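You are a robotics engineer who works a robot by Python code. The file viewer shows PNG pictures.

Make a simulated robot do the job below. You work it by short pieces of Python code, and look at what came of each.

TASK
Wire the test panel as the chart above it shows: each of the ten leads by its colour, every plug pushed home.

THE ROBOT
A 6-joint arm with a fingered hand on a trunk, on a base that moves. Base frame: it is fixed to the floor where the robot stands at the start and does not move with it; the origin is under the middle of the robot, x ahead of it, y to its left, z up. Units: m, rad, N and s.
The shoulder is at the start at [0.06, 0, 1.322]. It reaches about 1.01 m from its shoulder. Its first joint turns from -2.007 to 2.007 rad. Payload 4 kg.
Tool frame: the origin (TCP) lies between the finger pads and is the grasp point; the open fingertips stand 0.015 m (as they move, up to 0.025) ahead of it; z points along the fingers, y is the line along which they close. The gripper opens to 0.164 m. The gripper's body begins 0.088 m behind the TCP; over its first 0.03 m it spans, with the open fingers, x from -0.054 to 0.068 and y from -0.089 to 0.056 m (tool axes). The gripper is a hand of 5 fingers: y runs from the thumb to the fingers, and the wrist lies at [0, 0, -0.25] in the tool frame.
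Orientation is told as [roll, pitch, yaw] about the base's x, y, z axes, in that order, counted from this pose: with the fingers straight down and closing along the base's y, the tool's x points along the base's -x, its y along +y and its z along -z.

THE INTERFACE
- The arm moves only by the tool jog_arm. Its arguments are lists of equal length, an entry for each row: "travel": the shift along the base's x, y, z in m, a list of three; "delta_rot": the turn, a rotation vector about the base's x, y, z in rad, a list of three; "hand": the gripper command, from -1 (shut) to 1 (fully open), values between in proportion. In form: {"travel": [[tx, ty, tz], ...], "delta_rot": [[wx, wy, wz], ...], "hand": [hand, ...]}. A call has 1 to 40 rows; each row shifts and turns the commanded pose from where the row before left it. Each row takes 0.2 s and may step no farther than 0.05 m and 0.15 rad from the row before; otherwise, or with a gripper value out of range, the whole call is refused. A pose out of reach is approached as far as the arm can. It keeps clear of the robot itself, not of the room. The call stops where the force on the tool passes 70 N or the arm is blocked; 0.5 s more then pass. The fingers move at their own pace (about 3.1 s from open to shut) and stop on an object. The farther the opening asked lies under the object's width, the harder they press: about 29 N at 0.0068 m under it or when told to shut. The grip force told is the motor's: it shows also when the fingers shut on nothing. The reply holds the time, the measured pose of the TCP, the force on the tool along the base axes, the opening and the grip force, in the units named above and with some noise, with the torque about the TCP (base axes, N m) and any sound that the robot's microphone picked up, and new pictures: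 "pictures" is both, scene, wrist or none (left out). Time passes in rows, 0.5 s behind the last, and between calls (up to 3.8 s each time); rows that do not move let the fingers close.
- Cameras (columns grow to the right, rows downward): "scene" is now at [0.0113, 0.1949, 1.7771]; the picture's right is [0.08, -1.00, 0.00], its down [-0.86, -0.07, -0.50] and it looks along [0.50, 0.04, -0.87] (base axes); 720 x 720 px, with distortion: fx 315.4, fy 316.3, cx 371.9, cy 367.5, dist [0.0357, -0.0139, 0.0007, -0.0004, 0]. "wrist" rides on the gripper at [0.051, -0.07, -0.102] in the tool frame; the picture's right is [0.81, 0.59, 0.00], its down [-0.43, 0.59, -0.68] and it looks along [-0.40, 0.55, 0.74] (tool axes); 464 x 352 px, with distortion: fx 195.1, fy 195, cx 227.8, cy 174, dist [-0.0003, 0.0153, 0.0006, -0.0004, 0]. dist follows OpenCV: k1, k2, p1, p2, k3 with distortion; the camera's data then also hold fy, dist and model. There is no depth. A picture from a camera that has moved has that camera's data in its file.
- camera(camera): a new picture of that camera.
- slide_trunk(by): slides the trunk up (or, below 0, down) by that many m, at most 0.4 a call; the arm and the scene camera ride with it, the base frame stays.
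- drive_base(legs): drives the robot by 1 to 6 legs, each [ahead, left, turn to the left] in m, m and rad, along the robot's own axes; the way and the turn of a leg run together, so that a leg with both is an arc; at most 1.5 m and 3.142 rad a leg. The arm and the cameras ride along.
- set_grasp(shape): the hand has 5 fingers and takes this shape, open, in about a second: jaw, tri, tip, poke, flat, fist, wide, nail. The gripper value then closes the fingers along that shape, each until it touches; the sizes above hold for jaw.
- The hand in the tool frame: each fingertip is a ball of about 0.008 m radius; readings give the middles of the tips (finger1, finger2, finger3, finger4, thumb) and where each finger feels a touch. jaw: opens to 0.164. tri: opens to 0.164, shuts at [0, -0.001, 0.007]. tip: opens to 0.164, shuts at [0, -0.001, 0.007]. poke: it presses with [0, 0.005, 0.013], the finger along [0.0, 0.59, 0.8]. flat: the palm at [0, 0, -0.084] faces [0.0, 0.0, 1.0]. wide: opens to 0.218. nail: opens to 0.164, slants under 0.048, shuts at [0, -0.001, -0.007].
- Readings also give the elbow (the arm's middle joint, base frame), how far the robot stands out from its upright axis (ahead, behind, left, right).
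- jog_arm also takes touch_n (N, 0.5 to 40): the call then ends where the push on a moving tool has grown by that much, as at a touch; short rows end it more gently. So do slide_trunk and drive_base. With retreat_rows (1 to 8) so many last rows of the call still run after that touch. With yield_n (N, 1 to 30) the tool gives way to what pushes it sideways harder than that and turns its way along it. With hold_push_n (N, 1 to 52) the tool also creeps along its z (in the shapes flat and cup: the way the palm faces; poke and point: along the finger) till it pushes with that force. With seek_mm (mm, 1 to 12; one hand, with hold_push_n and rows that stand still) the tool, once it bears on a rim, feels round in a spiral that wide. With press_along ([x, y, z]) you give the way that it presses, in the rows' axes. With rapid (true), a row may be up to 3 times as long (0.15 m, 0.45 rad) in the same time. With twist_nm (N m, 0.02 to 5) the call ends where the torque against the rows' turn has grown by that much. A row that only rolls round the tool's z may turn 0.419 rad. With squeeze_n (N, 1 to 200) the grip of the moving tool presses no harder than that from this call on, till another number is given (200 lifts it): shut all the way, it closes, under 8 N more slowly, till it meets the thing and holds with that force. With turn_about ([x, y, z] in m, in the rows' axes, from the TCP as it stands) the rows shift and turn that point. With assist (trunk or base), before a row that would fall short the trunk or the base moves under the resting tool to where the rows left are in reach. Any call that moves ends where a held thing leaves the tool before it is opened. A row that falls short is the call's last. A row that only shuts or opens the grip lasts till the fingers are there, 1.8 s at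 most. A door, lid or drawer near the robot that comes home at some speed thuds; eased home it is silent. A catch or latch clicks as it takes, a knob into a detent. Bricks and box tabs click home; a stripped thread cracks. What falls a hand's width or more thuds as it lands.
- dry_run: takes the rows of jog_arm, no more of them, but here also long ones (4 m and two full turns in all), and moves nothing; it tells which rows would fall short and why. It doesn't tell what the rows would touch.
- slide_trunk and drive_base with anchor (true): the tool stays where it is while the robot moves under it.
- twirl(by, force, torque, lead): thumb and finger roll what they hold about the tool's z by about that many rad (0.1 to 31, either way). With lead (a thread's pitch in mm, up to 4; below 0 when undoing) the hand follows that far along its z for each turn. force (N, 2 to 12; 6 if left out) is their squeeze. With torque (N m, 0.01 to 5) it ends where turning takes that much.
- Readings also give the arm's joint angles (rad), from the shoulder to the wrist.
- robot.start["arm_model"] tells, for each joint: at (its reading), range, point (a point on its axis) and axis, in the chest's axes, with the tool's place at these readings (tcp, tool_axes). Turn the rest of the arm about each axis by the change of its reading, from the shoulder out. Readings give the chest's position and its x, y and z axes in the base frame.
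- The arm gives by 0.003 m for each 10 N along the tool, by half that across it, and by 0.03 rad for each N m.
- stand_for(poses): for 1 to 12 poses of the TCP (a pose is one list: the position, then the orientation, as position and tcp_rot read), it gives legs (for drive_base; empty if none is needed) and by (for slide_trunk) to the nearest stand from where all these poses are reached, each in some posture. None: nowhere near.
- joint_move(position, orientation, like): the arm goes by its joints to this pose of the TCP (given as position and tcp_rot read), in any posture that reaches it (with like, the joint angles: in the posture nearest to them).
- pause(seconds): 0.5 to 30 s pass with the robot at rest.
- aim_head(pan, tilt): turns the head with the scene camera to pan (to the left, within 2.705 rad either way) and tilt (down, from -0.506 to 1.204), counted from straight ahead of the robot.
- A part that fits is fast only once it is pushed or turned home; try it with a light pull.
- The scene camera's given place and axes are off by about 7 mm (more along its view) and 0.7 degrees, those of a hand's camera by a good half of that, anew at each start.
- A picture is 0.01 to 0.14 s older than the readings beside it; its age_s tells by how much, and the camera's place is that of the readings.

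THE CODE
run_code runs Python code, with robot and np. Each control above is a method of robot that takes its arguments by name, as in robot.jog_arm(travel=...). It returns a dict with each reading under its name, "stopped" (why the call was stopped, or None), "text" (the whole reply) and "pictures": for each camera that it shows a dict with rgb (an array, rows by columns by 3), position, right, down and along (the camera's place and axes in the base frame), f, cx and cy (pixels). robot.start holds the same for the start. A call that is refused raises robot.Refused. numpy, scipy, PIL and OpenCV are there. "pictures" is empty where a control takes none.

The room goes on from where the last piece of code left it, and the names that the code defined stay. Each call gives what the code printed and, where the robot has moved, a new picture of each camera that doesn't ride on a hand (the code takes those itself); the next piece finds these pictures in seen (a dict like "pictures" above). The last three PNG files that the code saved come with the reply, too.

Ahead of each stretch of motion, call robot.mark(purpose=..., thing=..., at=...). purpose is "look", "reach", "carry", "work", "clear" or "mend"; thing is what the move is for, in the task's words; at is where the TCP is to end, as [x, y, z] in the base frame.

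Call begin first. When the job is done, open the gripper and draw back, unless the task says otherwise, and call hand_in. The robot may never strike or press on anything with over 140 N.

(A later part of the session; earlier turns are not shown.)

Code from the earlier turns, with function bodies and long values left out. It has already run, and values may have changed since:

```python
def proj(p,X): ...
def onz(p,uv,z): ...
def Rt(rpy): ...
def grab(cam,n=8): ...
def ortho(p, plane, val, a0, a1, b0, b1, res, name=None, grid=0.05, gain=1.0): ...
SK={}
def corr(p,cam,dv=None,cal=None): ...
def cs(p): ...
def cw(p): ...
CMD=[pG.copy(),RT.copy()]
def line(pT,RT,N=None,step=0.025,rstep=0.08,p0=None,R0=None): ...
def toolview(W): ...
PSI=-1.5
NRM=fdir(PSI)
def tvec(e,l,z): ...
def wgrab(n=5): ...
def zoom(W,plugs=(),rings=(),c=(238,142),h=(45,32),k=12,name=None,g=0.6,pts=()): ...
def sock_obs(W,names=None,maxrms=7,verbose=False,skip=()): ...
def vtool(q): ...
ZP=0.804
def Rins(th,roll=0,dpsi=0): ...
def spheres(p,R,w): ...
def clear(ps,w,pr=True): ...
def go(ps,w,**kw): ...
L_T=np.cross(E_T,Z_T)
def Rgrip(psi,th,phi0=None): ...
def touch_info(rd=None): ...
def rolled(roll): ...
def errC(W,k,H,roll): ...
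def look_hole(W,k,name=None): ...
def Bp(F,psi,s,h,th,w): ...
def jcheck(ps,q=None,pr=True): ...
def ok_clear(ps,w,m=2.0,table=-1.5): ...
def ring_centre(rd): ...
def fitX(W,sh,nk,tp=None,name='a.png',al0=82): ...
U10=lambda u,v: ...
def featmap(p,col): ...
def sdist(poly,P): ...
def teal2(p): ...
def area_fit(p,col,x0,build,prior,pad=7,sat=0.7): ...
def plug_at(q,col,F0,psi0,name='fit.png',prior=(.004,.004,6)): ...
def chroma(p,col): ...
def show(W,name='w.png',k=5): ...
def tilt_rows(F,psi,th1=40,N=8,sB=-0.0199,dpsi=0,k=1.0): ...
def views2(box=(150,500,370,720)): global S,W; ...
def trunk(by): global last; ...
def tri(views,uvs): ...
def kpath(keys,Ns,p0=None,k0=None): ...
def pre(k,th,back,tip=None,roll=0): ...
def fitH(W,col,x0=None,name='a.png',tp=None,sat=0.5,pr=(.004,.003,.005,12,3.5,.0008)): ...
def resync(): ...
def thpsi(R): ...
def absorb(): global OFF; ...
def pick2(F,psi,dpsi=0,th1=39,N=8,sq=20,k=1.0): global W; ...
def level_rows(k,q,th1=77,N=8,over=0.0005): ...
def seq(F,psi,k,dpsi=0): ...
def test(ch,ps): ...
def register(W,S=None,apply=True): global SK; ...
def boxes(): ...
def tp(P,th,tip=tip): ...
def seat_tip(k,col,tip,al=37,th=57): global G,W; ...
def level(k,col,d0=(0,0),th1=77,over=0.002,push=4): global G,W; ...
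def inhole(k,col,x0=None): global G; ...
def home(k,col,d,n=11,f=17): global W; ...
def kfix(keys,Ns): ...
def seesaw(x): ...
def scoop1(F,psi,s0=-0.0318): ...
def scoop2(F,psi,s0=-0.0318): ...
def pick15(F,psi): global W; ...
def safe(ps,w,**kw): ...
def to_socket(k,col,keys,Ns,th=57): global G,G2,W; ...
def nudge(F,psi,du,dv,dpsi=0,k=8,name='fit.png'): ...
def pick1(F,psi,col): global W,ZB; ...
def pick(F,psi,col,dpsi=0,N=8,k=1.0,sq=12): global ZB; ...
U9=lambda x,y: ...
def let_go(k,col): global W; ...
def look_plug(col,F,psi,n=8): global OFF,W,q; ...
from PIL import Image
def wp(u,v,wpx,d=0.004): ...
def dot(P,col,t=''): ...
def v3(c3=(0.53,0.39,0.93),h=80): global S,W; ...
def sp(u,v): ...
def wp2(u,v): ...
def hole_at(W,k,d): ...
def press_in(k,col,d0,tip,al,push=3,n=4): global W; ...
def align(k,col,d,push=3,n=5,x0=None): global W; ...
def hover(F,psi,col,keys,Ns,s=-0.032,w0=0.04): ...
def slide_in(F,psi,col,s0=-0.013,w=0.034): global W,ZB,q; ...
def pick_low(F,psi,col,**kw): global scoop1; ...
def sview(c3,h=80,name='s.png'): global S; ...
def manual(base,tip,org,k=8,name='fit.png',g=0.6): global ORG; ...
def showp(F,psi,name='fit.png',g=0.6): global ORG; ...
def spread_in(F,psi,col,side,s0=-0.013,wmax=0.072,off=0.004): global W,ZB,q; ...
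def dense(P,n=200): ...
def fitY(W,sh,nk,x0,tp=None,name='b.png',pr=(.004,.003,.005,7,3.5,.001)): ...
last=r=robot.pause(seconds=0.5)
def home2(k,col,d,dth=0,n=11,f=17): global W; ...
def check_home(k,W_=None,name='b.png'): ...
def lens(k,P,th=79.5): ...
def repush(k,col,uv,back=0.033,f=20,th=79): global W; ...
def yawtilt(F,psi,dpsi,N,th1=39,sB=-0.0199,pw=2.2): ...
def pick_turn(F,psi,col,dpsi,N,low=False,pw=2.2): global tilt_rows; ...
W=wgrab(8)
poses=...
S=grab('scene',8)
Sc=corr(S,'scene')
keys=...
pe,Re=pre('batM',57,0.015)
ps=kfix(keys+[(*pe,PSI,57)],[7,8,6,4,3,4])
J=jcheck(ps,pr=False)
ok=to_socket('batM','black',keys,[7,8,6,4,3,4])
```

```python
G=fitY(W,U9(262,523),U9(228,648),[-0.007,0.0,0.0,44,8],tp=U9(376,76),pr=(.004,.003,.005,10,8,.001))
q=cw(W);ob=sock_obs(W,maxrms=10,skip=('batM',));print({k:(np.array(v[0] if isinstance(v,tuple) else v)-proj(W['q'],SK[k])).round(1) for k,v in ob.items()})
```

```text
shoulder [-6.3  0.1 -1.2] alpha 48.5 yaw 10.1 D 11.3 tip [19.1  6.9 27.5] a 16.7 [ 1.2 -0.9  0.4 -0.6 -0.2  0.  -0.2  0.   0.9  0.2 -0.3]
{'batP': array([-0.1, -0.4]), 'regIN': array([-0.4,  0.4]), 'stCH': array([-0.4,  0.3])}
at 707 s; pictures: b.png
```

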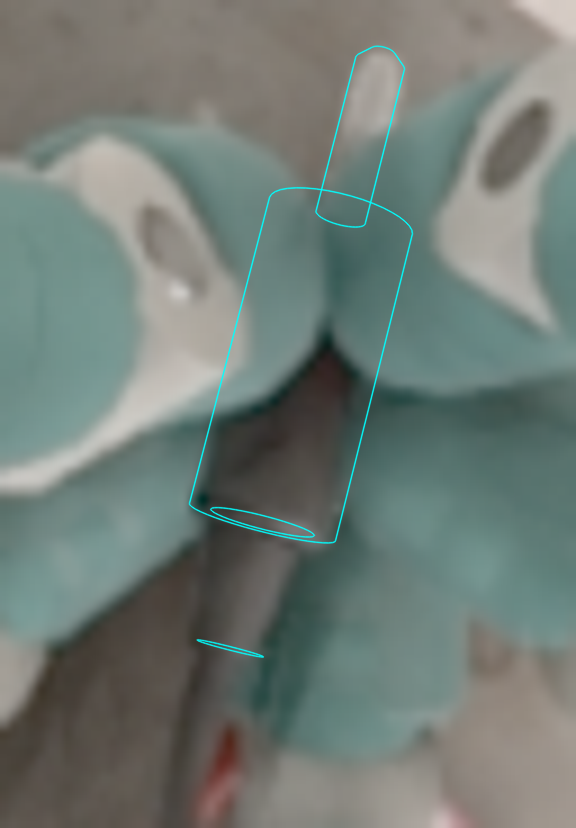

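```python
tipP=G['tip'].copy();fP=G['f'].copy()
print(seat_tip('batM','black',tipP-0.0003*L_T,al=48,th=57))
```

```text
clearance mm {'batP': (np.float64(3.4), 6), 'table': (np.float64(9.2), 0)} of 7
rows 7 max joint step 0.02 ik err 0.0000 q end [ 0.49  0.32  2.22  2.25  0.51 -0.71] j5 min 0.51 j6 -0.74 -0.71
   cmd-meas mm [0.2 0.9 0.7] rot mrad [-1. -9.  6.]
[0.5991, 0.4591, 0.8396] [-1.3, 0.0, 0.8] stopped in row 6: 
T [-9.3 -9.1  5.4] [-10.4   9.4   3.1] r [14.3  8.8 13.  14.  11.5] g 10.7 | o1 [-2.4  2.3  6.2] | o2 [-2.1  2.2  1.8] | o3 [ 1.8  2.4 -2.6] | o4 [ 2.4 -4.2  0.5] | o5 [-2.2 -4.4  1.8]
ring [ 4.4 -1.5] [0.66 0.18] 16 hole [ 5.1 -2.7] 11
refine ['batP', 'regIN', 'stCH', 'batM'] [-2.6  1.3  1.1 -0.2 -0.5 -0.4] max res 1.0
tip: in -0.9 up -2.6 left 0.5 | if on the face: up -3.9 left -0.0 | if at hole height: in -2.7 left 1.5 | B back 36.4 up -13.6 left -5.9 | plug pitch 8.4 yaw -0.1
True
at 709 s; pictures: scene, a.png
```

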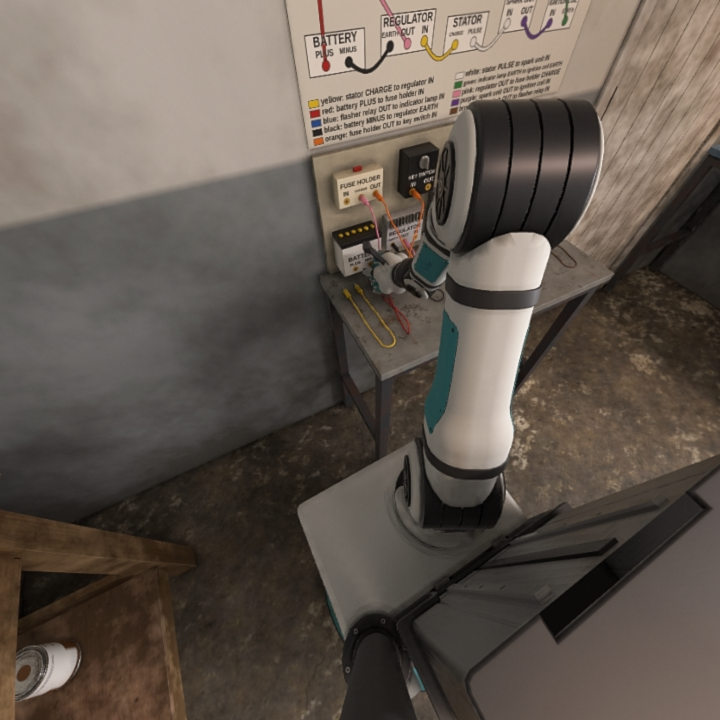

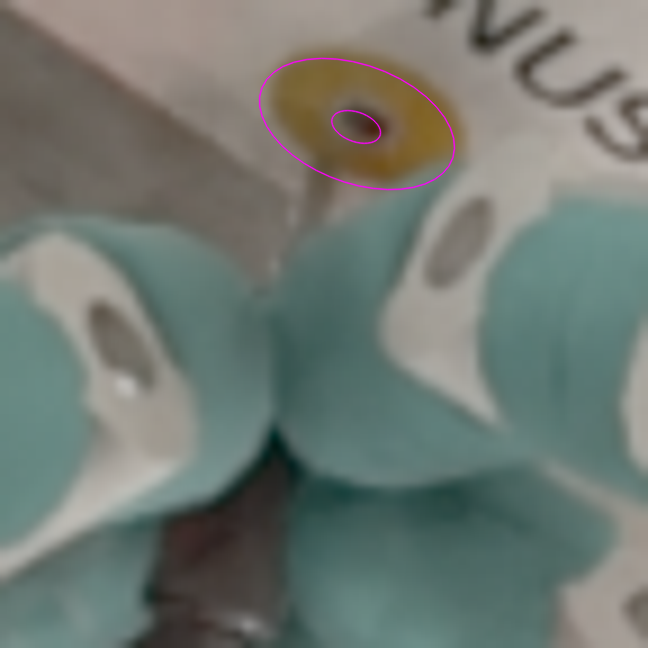

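```python
W=wgrab(12);look_hole(W,'batM')
zoom(W['q'],[],rings=[],c=(236,122),h=(20,20),k=22,g=0.7,name='a.png')
```

```text
ring [ 2.3 -1.7] [0.68 0.29] 14 hole [ 5.1 -2.7] 11
refine ['regIN', 'stCH', 'batM'] [-1.6  0.9  1.5 -0.3 -1.1  0.4] max res 0.7
at 709 s; pictures: a.png
```

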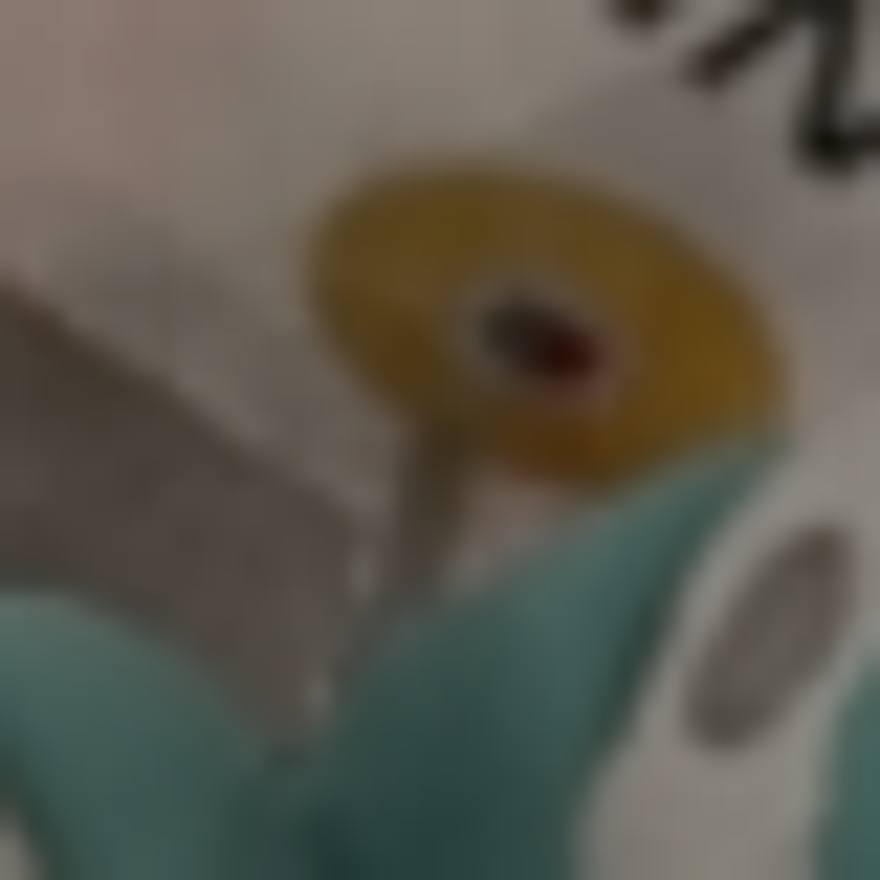

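```python
hole_at(W,'batM',np.array([240.2,116.8])-proj(cw(W),SK['batM']));errC(W,'batM',dict(tip=tipP,f=fP),0)
def reseat(k,col,dl,du,tip,f_,dmax=0.005):
    global W
    p0,R0=CMD[0].copy(),CMD[1].copy();d=np.array([0,dl,du])
    ps=[(p0-0.0015*NRM+0.3*d,R0),(p0-0.002*NRM+d,R0),(p0-0.001*NRM+d,R0)]+[(p0+d+x*NRM,R0) for x in(0.001,0.003,dmax,dmax)]
    robot.mark(purpose='carry',thing=col+' plug',at=ps[-1][0].tolist())
    r=go(ps,0.0,touch_n=3);print(r['position'],r['contact_force'],(r['stopped'] or '')[:18]);touch_info()
    W=wgrab(8);look_hole(W,k);errC(W,k,dict(tip=tip,f=f_),0);zoom(W['q'],[],rings=[SK[k]],c=(232,140),h=(32,38),k=11,g=0.6,name='a.png')
reseat('batM','black',-0.0008,0.0038,tipP,fP)
```

```text
refine ['regIN', 'stCH', 'batM'] [-3.3  1.8  0.6 -0.1 -0.2 -1.1] max res 1.0
tip: in -1.7 up -2.6 left 1.0 | if on the face: up -5.1 left -0.0 | if at hole height: in -3.5 left 2.0 | B back 37.2 up -13.6 left -5.4 | plug pitch 7.8 yaw 9.9
   cmd-meas mm [ 0.   0.1 -2.1] rot mrad [-0. -6.  3.]
[0.6005, 0.4591, 0.8462] [-1.2, 0.8, 0.7] stopped in row 7: 
T [-8.4 -9.8  5.3] [-10.4   9.4   3.1] r [13.3  8.8 12.9 14.  11.5] g 11.8 | o1 [-2.   1.5  6.2] | o2 [-1.9  2.6  1.2] | o3 [ 0.4  3.6 -2.7] | o4 [ 2.8 -3.4  0.8] | o5 [-1.1 -4.5  1.9]
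ring [4.8 0.2] [0.37 0.19] 34 hole [ 3.5 -2. ] 6
refine ['batP', 'stCH', 'batM'] [-2.8  0.3 -0.1 -0.1  0.3 -0.7] max res 2.0
tip: in 1.6 up 3.1 left 1.1 | if on the face: up 5.3 left 2.0 | if at hole height: in 3.7 left -0.1 | B back 33.7 up -7.7 left -5.6 | plug pitch 8.0 yaw 9.8
at 711 s; pictures: scene, a.png
```

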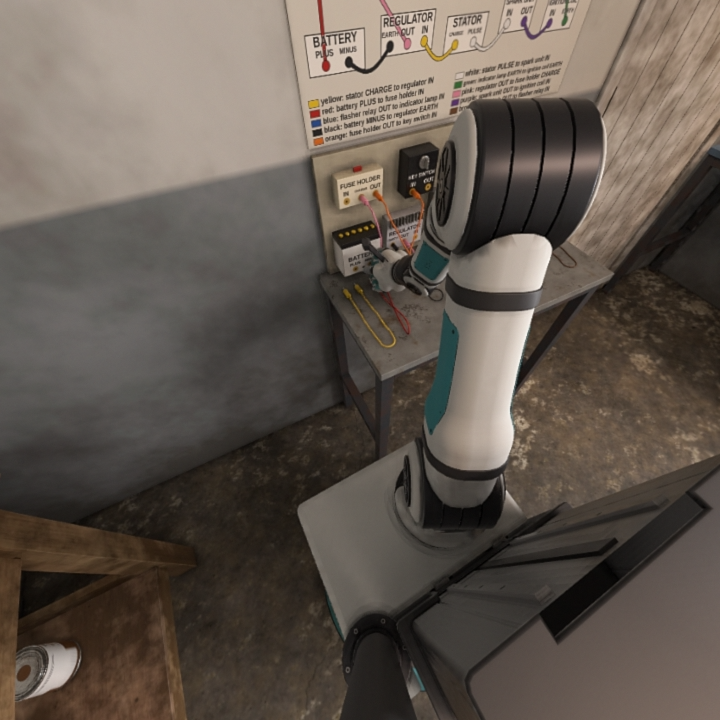

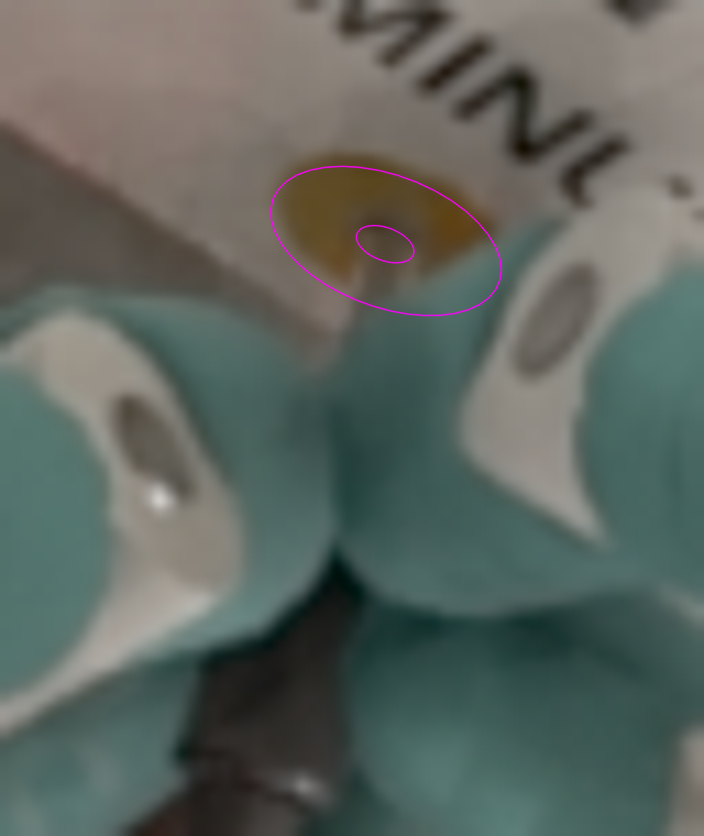

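```python
W=wgrab(20);a=W['rgbf'][102:142,214:254];a=(a-a.min())/(np.percentile(a,99)-a.min())
Image.fromarray(np.clip(255*a**0.7,0,255).astype(np.uint8)).resize((880,880),Image.LANCZOS).save('a.png')
```

```text
at 711 s; pictures: a.png
```

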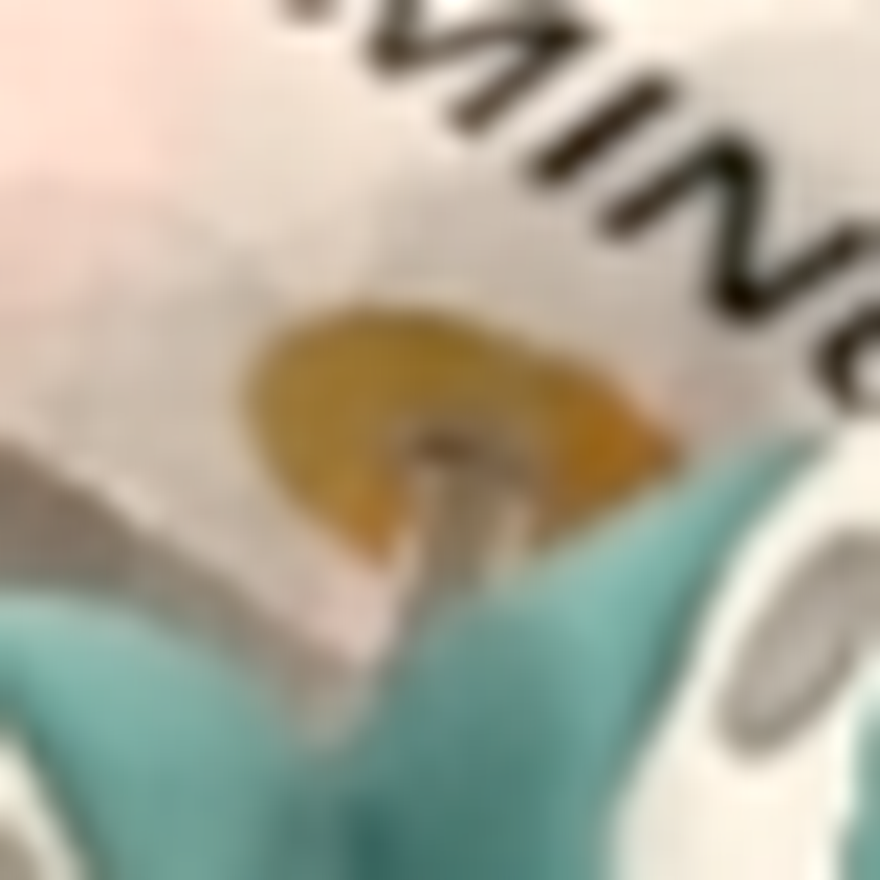

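```python
resync();fl=level('batM','black',over=0.005,th1=73);print(fl)
zoom(toolview(W),[],c=(226,160),h=(32,46),k=9,g=0.45,name='a.png')
```

```text
Traceback (most recent call last):
  File "code326", line 2, in <module>
    resync();fl=level('batM','black',over=0.005,th1=73);print(fl)
                ~~~~~^^^^^^^^^^^^^^^^^^^^^^^^^^^^^^^^^^
  File "code217", line 3, in level
    d0=np.array([0,d0[0],d0[1]]);P,R=vtool(W['q']);p0,R0=CMD[0].copy(),CMD[1].copy();R1=Rins(th1,0)
                                           ~^^^^^
KeyError: 'q'
at 711 s; pictures: none, as the robot has not moved
```

```python
hole_at(W,'batM',np.array([214+465/22-0.5,102+462/22-0.5])-proj(cw(W),SK['batM']));errC(W,'batM',dict(tip=tipP,f=fP),0)
fl=level('batM','black',over=0.005,th1=73);print(fl)
zoom(toolview(W),[],c=(226,160),h=(32,46),k=9,g=0.45,name='a.png')
```

```text
refine ['batP', 'stCH', 'batM'] [-2.6  1.  -0.2 -0.1 -0.  -0.8] max res 1.3
tip: in 0.9 up 3.2 left 0.8 | if on the face: up 4.5 left 1.3 | if at hole height: in 3.2 left -0.4 | B back 34.4 up -7.6 left -5.8 | plug pitch 8.0 yaw 9.8
shift [0.1 5.  1.3]
   cmd-meas mm [0. 0. 0.] rot mrad [-4.  1.  1.]
[0.6017, 0.4642, 0.8453] [-4.0, -1.3, -1.3] None 0.017
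T [-8.4 -9.8  5.3] [-9.8  8.7  3.7] r [ 8.8  8.8 12.9 13.1 10.8] g 12.4 | o1 [-3.5 -0.1  4. ] | o2 [-2.3  3.4  0.2] | o3 [ 1.5  4.3 -1.6] | o4 [ 2.2 -2.5  0.2] | o5 [-3.5 -4.2  0.8]
ring [ 5.4 -0.6] [0.24 0.15] 24 hole [ 3.9 -2.7] 9
refine ['batP', 'batM'] [-3.7  0.4  1.  -0.1 -0.5 -0.2] max res 1.2
shoulder [-7.8  0.6 -0.5] alpha 50.2 yaw -2.6 D 10.8 tip [17.1 -1.1 29.5] sd [3.1 1.6 2.7] a 17.0 [-0.4 -0.4  0.2 -2.2  0.8] dil 0.41
tip: in 2.1 up 7.4 left -2.5 | if on the face: up 9.2 left -1.5 | if at hole height: in 11.2 left -6.8 | B back 29.6 up -9.5 left -1.9 | plug pitch 22.1 yaw -2.8
True
at 713 s; pictures: scene, a.png
```

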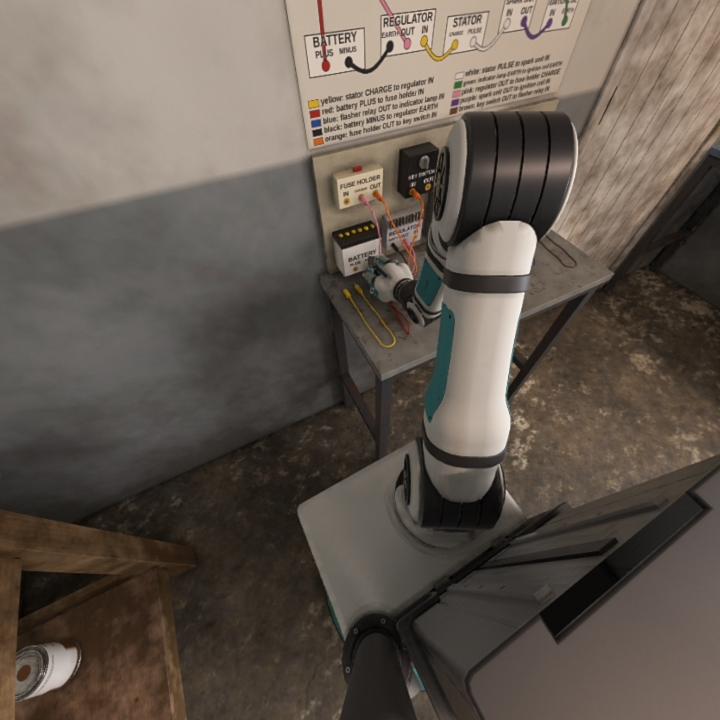

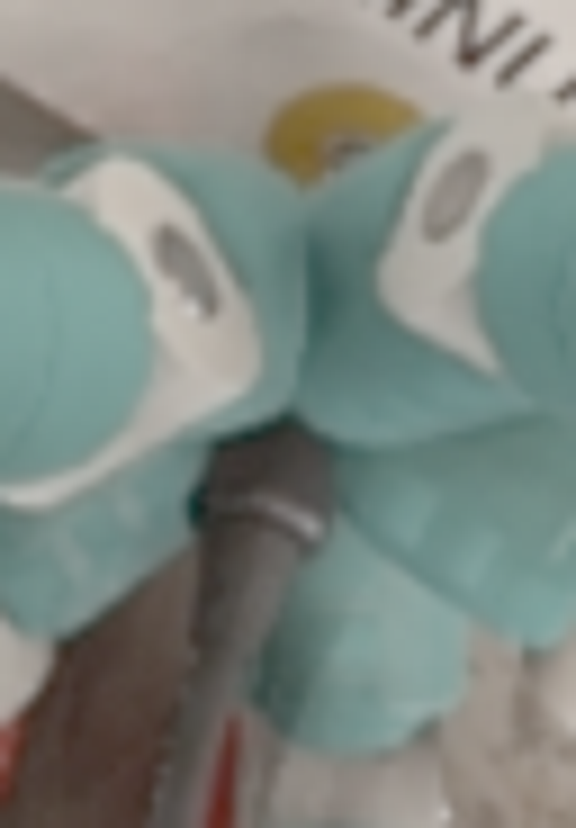

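```python
def offax(k,sh,nk,x0=(-0.005,0.0,0.0,64,0)):
    global G
    q=W['q'];G=fitY(W,sh,nk,list(x0),tp=proj(q,SK[k]+0.0005*NRM),pr=(.004,.003,.005,10,6,.001));P,R=vtool(q);s=P+R@tvec(*G['x'][:3])-SK[k]
    u,lf=rolled(0);print('shoulder back %.1f up %.1f left %.1f'%(-s@NRM*1e3,s@u*1e3,s@lf*1e3));errC(W,k,G,0);return -(s@u)*u-(s@lf)*lf
d=offax('batM',U9(260,528),U9(224,650));print(d)
```

```text
shoulder [-6.   0.6 -2.6] alpha 67.2 yaw 0.7 D 11.1 tip [ 9.1  1.  33.4] a 17.0 [ 0.3 -0.2  0.7 -1.4  0.1 -0.3  0.1  0.6  0.1  0.2  0. ]
shoulder back 35.4 up -4.4 left -0.8
tip: in 3.4 up -0.7 left -0.4 | if on the face: up 2.2 left 1.1 | if at hole height: in 2.5 left -0.1 | B back 29.6 up -9.5 left -1.9 | plug pitch 5.7 yaw 0.5
[0.     0.0008 0.0044]
at 713 s; pictures: b.png
```

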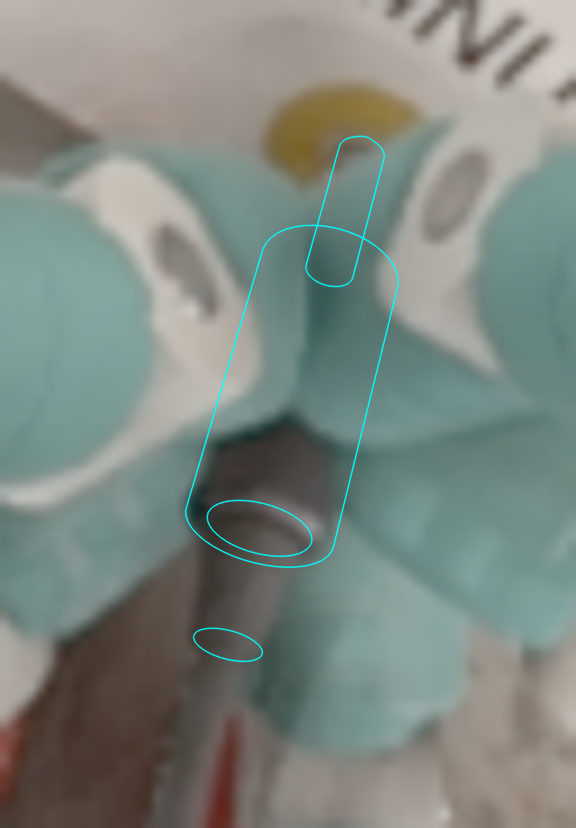

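```python
print(clear([(SK['batM']-b*NRM+[0,0,0.009],Rins(th,0)) for b,th in((0.03,74),(0.02,76))],0.012,pr=False))
ok=home2('batM','black',np.array([0,0.0009,0.0042]),dth=2,n=13,f=19);print(ok)
W=wgrab(6);zoom(toolview(W),[],c=(226,160),h=(32,46),k=9,g=0.45,name='a.png')
if ok: let_go('batM','black');v3((0.53,0.43,0.86),h=70)
```

```text
{'batP': (np.float64(2.1), 1), 'table': (np.float64(8.3), 1)}
theta 72.7 74.7
   cmd-meas mm [0. 0. 0.] rot mrad [-7. -1.  3.]
[0.6146, 0.4643, 0.8491] [-16.8, -0.1, -0.3] None HEARD snap
T [-6.9 -9.5  4.2] [-9.8  8.7  3.7] r [ 8.4  8.4 11.8 13.1 10.2] g 16.3 | o1 [-4.7  0.7  1.3] | o2 [-2.5  3.3  1.2] | o3 [1.7 3.6 0. ] | o4 [ 3.5 -3.5  0.2] | o5 [-2.4 -3.8  0.1]
True
   cmd-meas mm [ 0.3 -1.1 -0.1] rot mrad [ 1. 19.  2.]
[0.5884, 0.4662, 0.8533] [0.5, 0.5, -0.4]
at 717 s; pictures: scene, b.png, s.png, w.png
```

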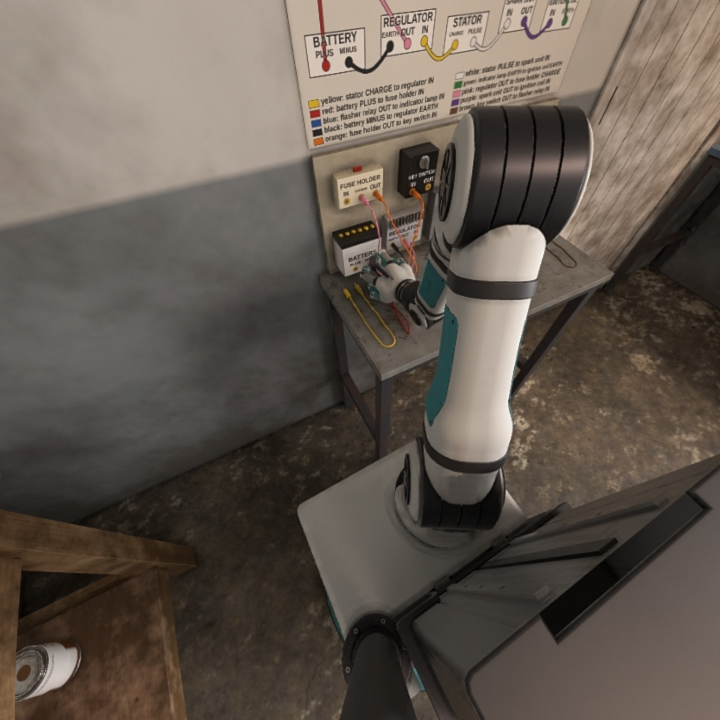

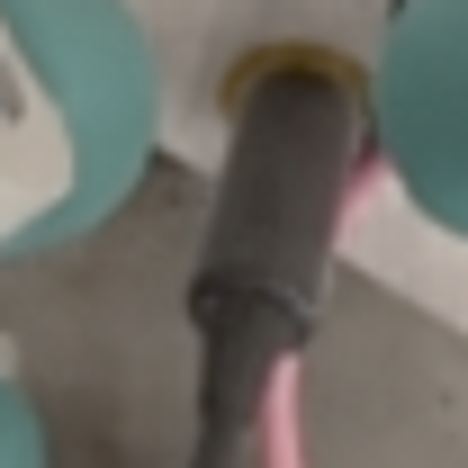

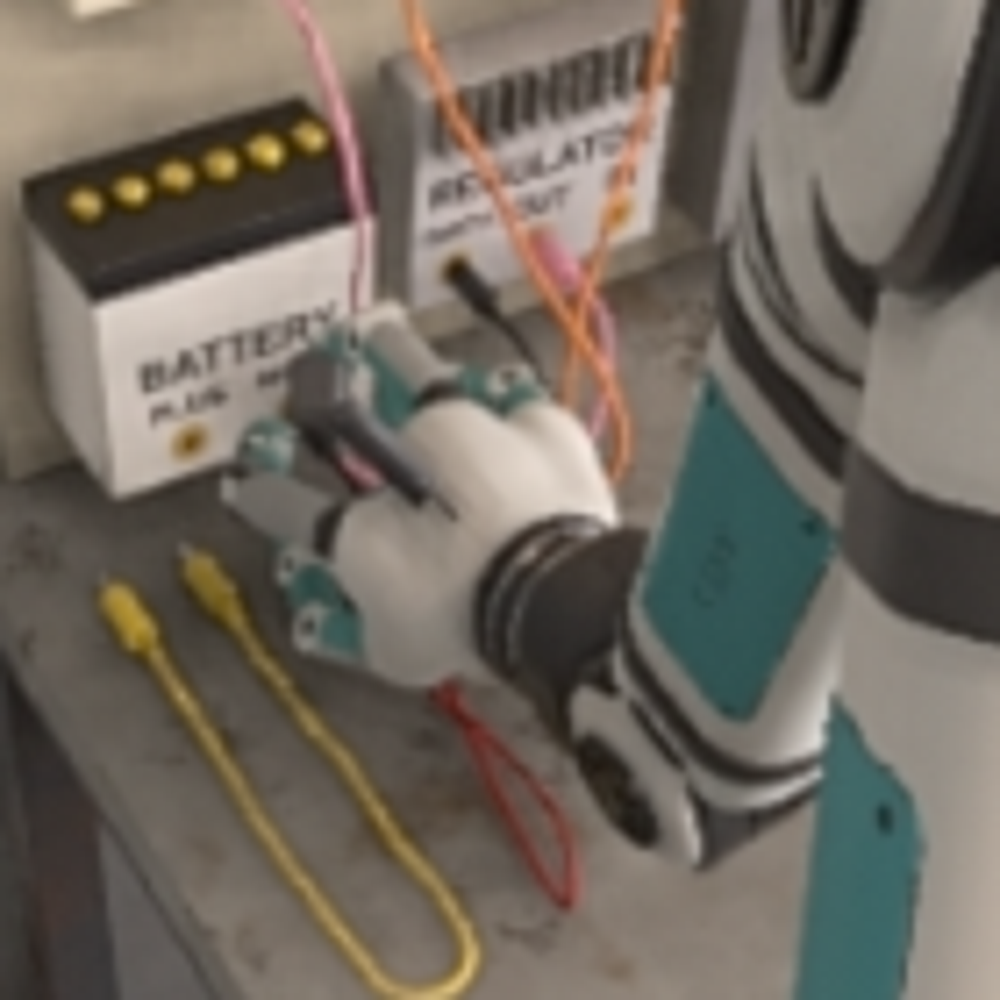

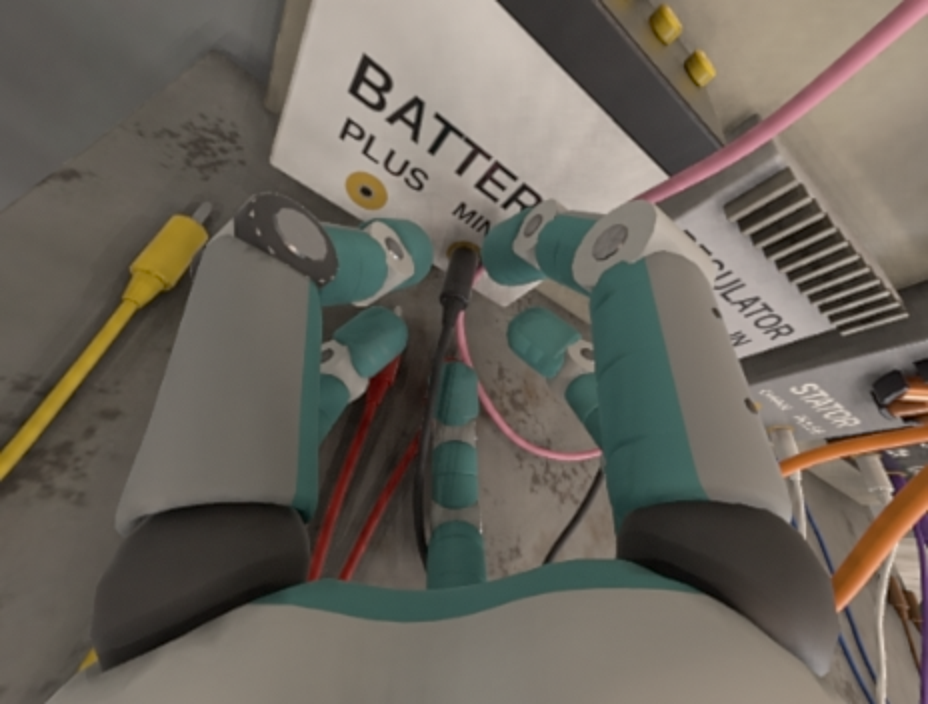

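```python
keys=[(0.545,0.472,0.872,0,71),(0.495,0.505,0.90,4,52),(0.44,0.538,0.895,6,22),(0.42,0.543,0.86,5,3)]
ps=kfix(keys,[4,5,7,6]);J=jcheck(ps,pr=False);print(J[:,1].min(),J[:,4].max(),J[:,2].max(),J[:,-1].max())
pull=[(np.array([x,0.543,0.821]),Rgrip(5,th)) for x,th in((0.415,2),(0.37,0),(0.335,-2))];print(jcheck(pull,q=np.array([J[-1,0],J[-1,1],0,*J[-1,2:6]]),pr=False).round(2))
if safe(ps,0.04):
    robot.mark(purpose='reach',thing='yellow lead',at=ps[-1][0].tolist())
    r=go(ps,[0.04]*9+list(np.linspace(0.04,0.003,9))+[0.003]*4,squeeze_n=20);print(r['position'],r['contact_force'],r['stopped'],r.get('heard'));v3((0.49,0.47,0.84),h=65)
```

```text
-0.19841214079760242 0.9022288386454699 2.5002317442213826 0.2726905611773514
[[ 0.3   0.07  2.24  0.02  0.8   1.48  0.    0.09]
 [ 0.33 -0.02  2.34 -0.    0.82  1.47  0.    0.1 ]
 [ 0.36 -0.09  2.41 -0.02  0.85  1.46  0.    0.07]]
clearance mm {'table': (np.float64(11.1), 0)} of 22
rows 22 max joint step 0.27 ik err 0.0000 q end [0.31 0.   2.2  0.02 0.89 1.48] j5 min 0.45 j6 -0.99 1.48
   cmd-meas mm [-0.5  0.9 -1.9] rot mrad [ 3. 18. -2.]
[0.4205, 0.5421, 0.8619] [0.0, 0.1, 0.8] None None
at 724 s; pictures: scene, s.png, w.png
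```

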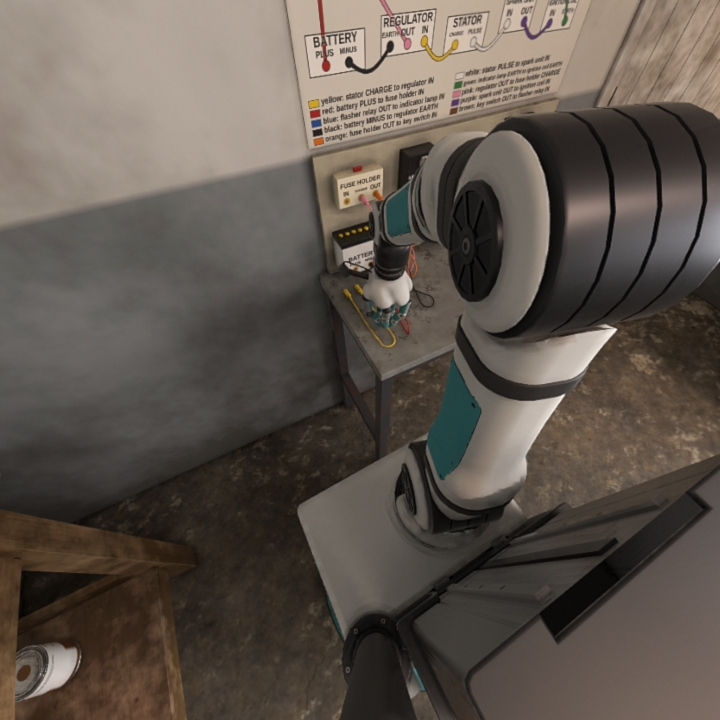

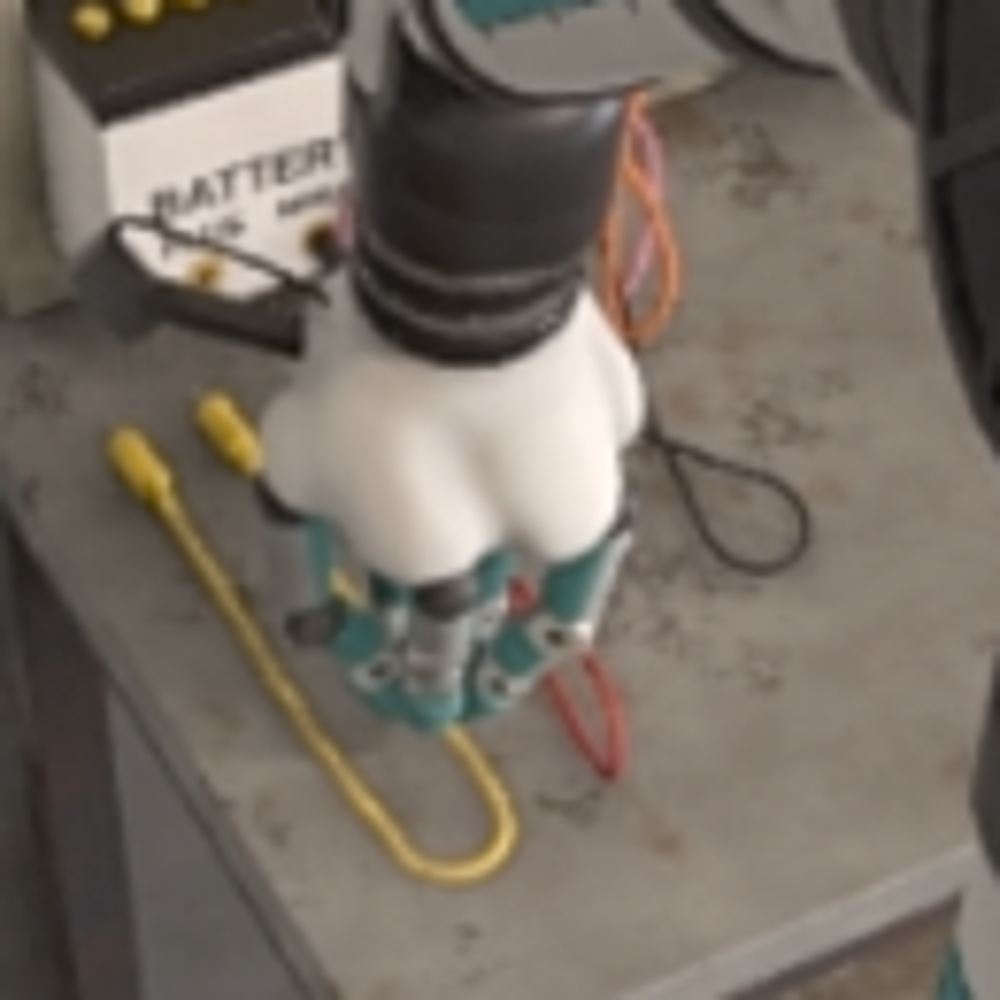

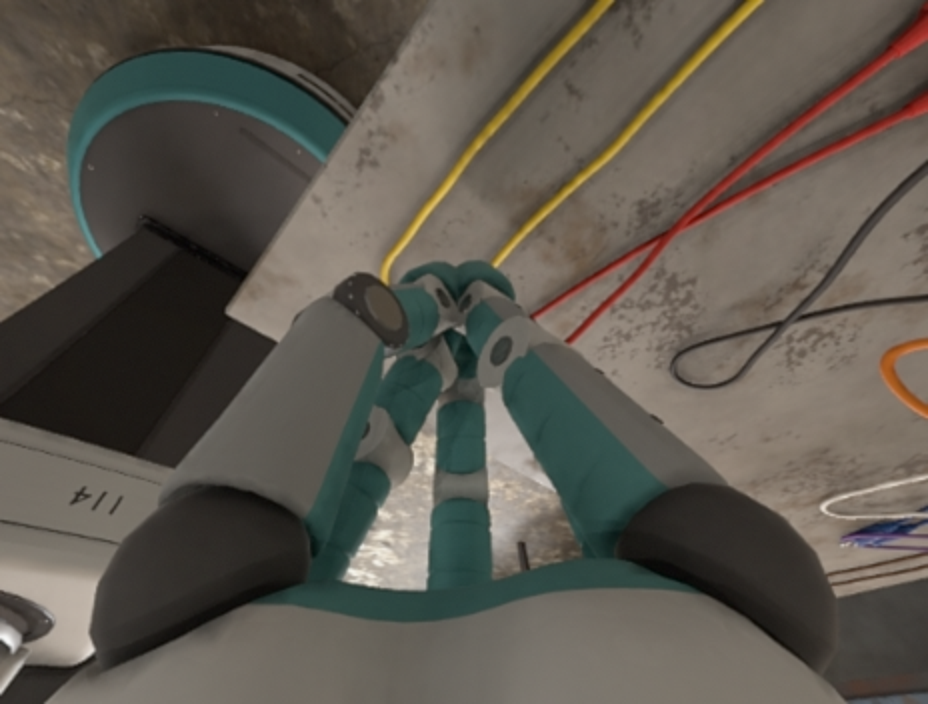

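```python
q=cw(W);print(vtool(q)[0],np.array(last['fingertips']).round(4))
for u in[(388,275),(400,243),(470,155),(600,8),(497,262),(540,212),(610,152),(750,5)]: print(u,onz(q,np.array(u)/2-0.5,0.8003).round(4))
for u in[(535,317),(570,340),(690,222),(900,45),(910,108)]: print('red',u,onz(q,np.array(u)/2-0.5,0.8003).round(4))
```

```text
[0.4216 0.543  0.8599] [[ 0.0065 -0.002   0.0113]
 [ 0.0051  0.0068  0.0098]
 [-0.0045  0.01    0.0083]
 [-0.0043  0.      0.0091]
 [ 0.     -0.008   0.0078]]
(388, 275) [0.3939 0.5587 0.8003]
(400, 243) [0.4105 0.5638 0.8003]
(470, 155) [0.4577 0.5642 0.8003]
(600, 8) [0.5169 0.5613 0.8003]
(497, 262) [0.4319 0.5236 0.8003]
(540, 212) [0.4606 0.526  0.8003]
(610, 152) [0.4945 0.5227 0.8003]
(750, 5) [0.5486 0.5244 0.8003]
red (535, 317) [0.4223 0.486  0.8003]
red (570, 340) [0.4243 0.4593 0.8003]
red (690, 222) [0.5011 0.4708 0.8003]
red (900, 45) [0.5764 0.4741 0.8003]
red (910, 108) [0.5745 0.4485 0.8003]
at 724 s; pictures: none, as the robot has not moved
```

```python
absorb()
ps=kfix([(0.417,0.544,0.835,5,6),(0.411,0.544,0.8205,5,8)],[2,3])
ps+=line(np.array([0.333,0.544,0.8195]),Rgrip(5,6),N=9,p0=ps[-1][0]-[0,0,0.001],R0=ps[-1][1])
J=jcheck(ps,pr=False);print(J[:,1].min(),J[:,2].max(),J[:,-2].max())
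robot.mark(purpose='work',thing='yellow lead',at=ps[-1][0].tolist())
r=go(ps,0.003);print(r['position'],r['contact_force'],r['stopped']);touch_info();v3((0.47,0.5,0.82),h=65)
```

```text
-0.18020514262692705 2.508016643785583 2.2281637005615547e-07
   cmd-meas mm [-1.3  3.2  0.2] rot mrad [ 1. 25. -1.]
[0.3343, 0.5408, 0.8193] [0.8, 0.6, 1.4] None
T [-6.7 -7.6  8.9] [-4.1  1.3  9.1] r [ 6.8  8.5 10.1  4.3  8. ] g 20.2
at 728 s; pictures: scene, s.png, w.png
```

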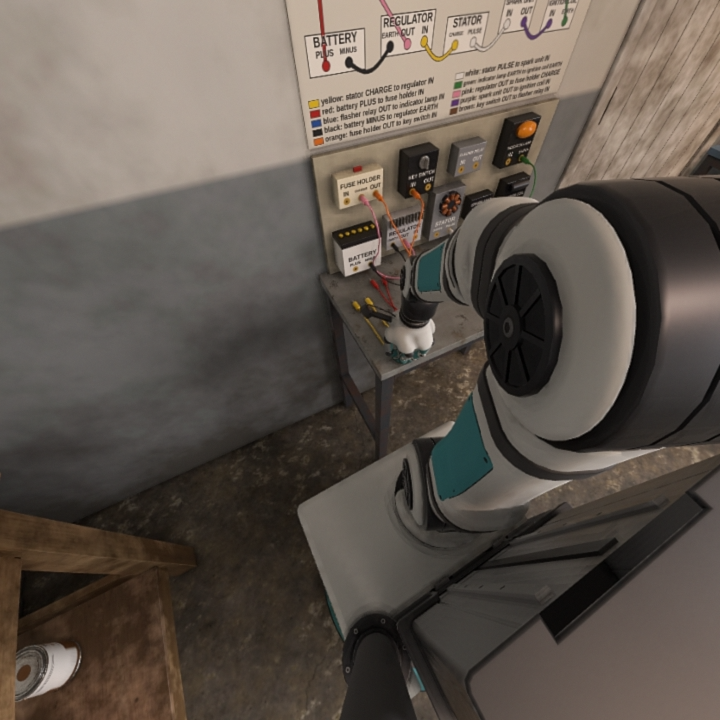

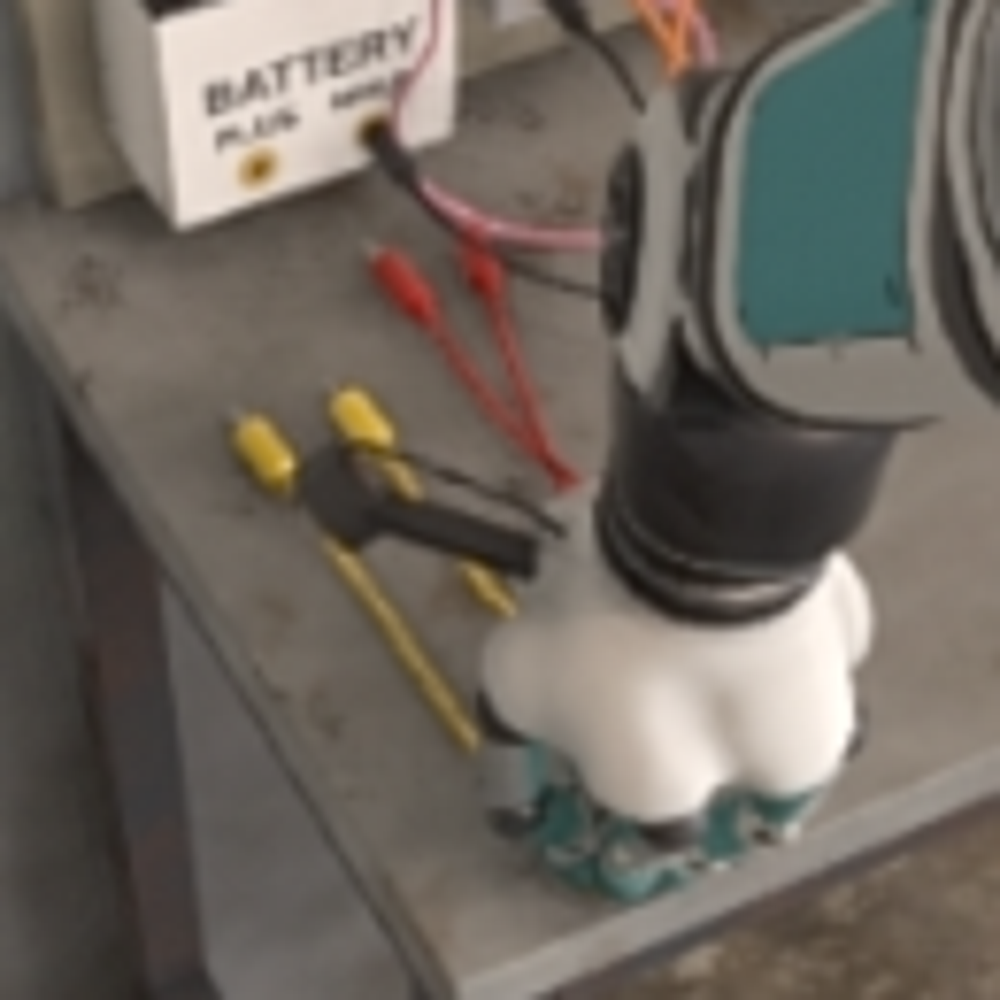

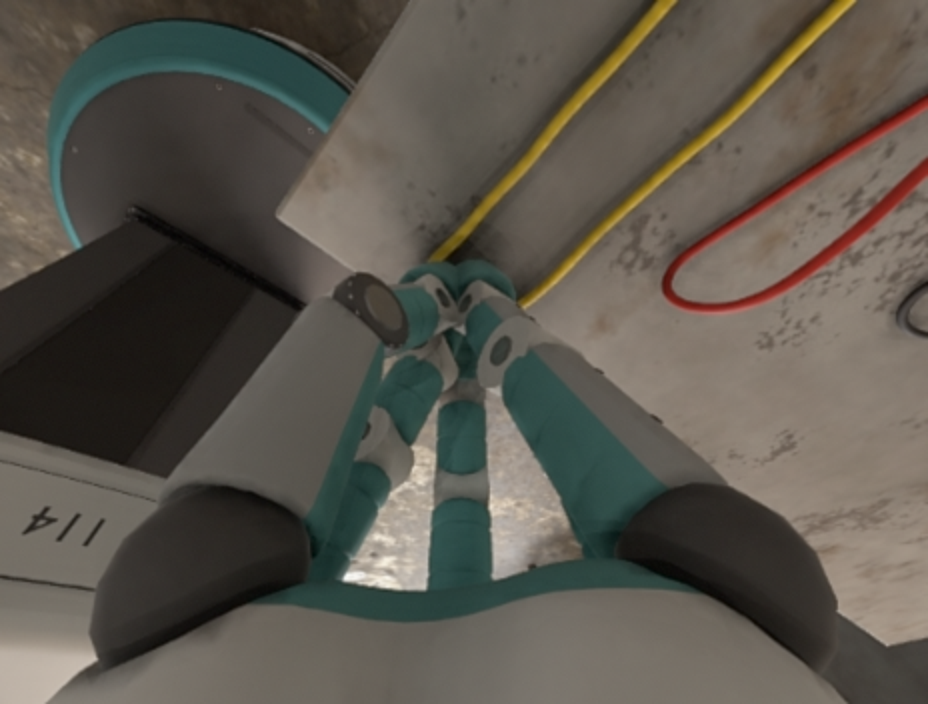

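```python
Sc=corr(S,'scene');c=proj(S,np.array((0.47,0.5,0.82)));x0,y0=int(c[0]-65),int(c[1]-65)
for u in[(345,392),(247,420)]: print(onz(Sc,np.array(u)/7.692-0.5+[x0,y0],ZP))
F=np.array([0.552,0.524,ZP]);psi=0.
F0,psi0=F.copy(),psi
def hover(F,psi,col,keys,Ns,s=-0.032,w0=0.04,ws=None):
    ph,Rh=Bp(F,psi,s,0.022,5,0.032);ps=kfix(keys+[(*ph,psi,5)],Ns);n=len(ps)
    if ws is None: ws=[w0]*max(0,n-7)+[0.032]*min(n,7)
    ws=(list(ws)+[0.032]*n)[:n]
    if not safe(ps,ws): return None
    robot.mark(purpose='reach',thing=col+' plug',at=ph.tolist())
    r=go(ps,ws,squeeze_n=20);T=np.array(r['fingertips']);print(r['position'],r['stopped'],r['contact_force'],np.hypot(T[:,0],T[:,1]).mean().round(4),T[:,2].mean().round(4))
    return look_plug(col,F,psi)
F,psi=hover(F,psi,'yellow',[(0.343,0.544,0.842,4,5),(0.42,0.54,0.865,2,5),(0.505,0.53,0.855,0,5)],[3,4,4,5],ws=[0.003]*3+[0.02,0.03,0.04,0.04,0.04,0.04]);v3((0.53,0.5,0.84),h=65)
```

```text
[0.556  0.5168 0.804 ]
[0.5605 0.5537 0.804 ]
clearance mm {'table': (np.float64(9.4), 0)} of 16
rows 16 max joint step 0.07 ik err 0.0000 q end [0.27 0.31 1.87 0.03 0.88 1.59] j5 min 0.73 j6 1.35 1.6
   cmd-meas mm [0.8 3.5 0.8] rot mrad [ 4. 16.  2.]
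[0.5377, 0.5205, 0.838] None [-0.9, 0.6, 0.0] 0.0241 0.0066
vis-cmd [ 0.7 -2.3 -1.4] OFF [ 0.7 -2.3 -1.4]
plug yellow [0.551 0.521 0.804] 0.5 sd [0.0001 0.0001 0.3366] (0.14, np.float64(1.12))
at 731 s; pictures: scene, fit.png, s.png, w.png
```

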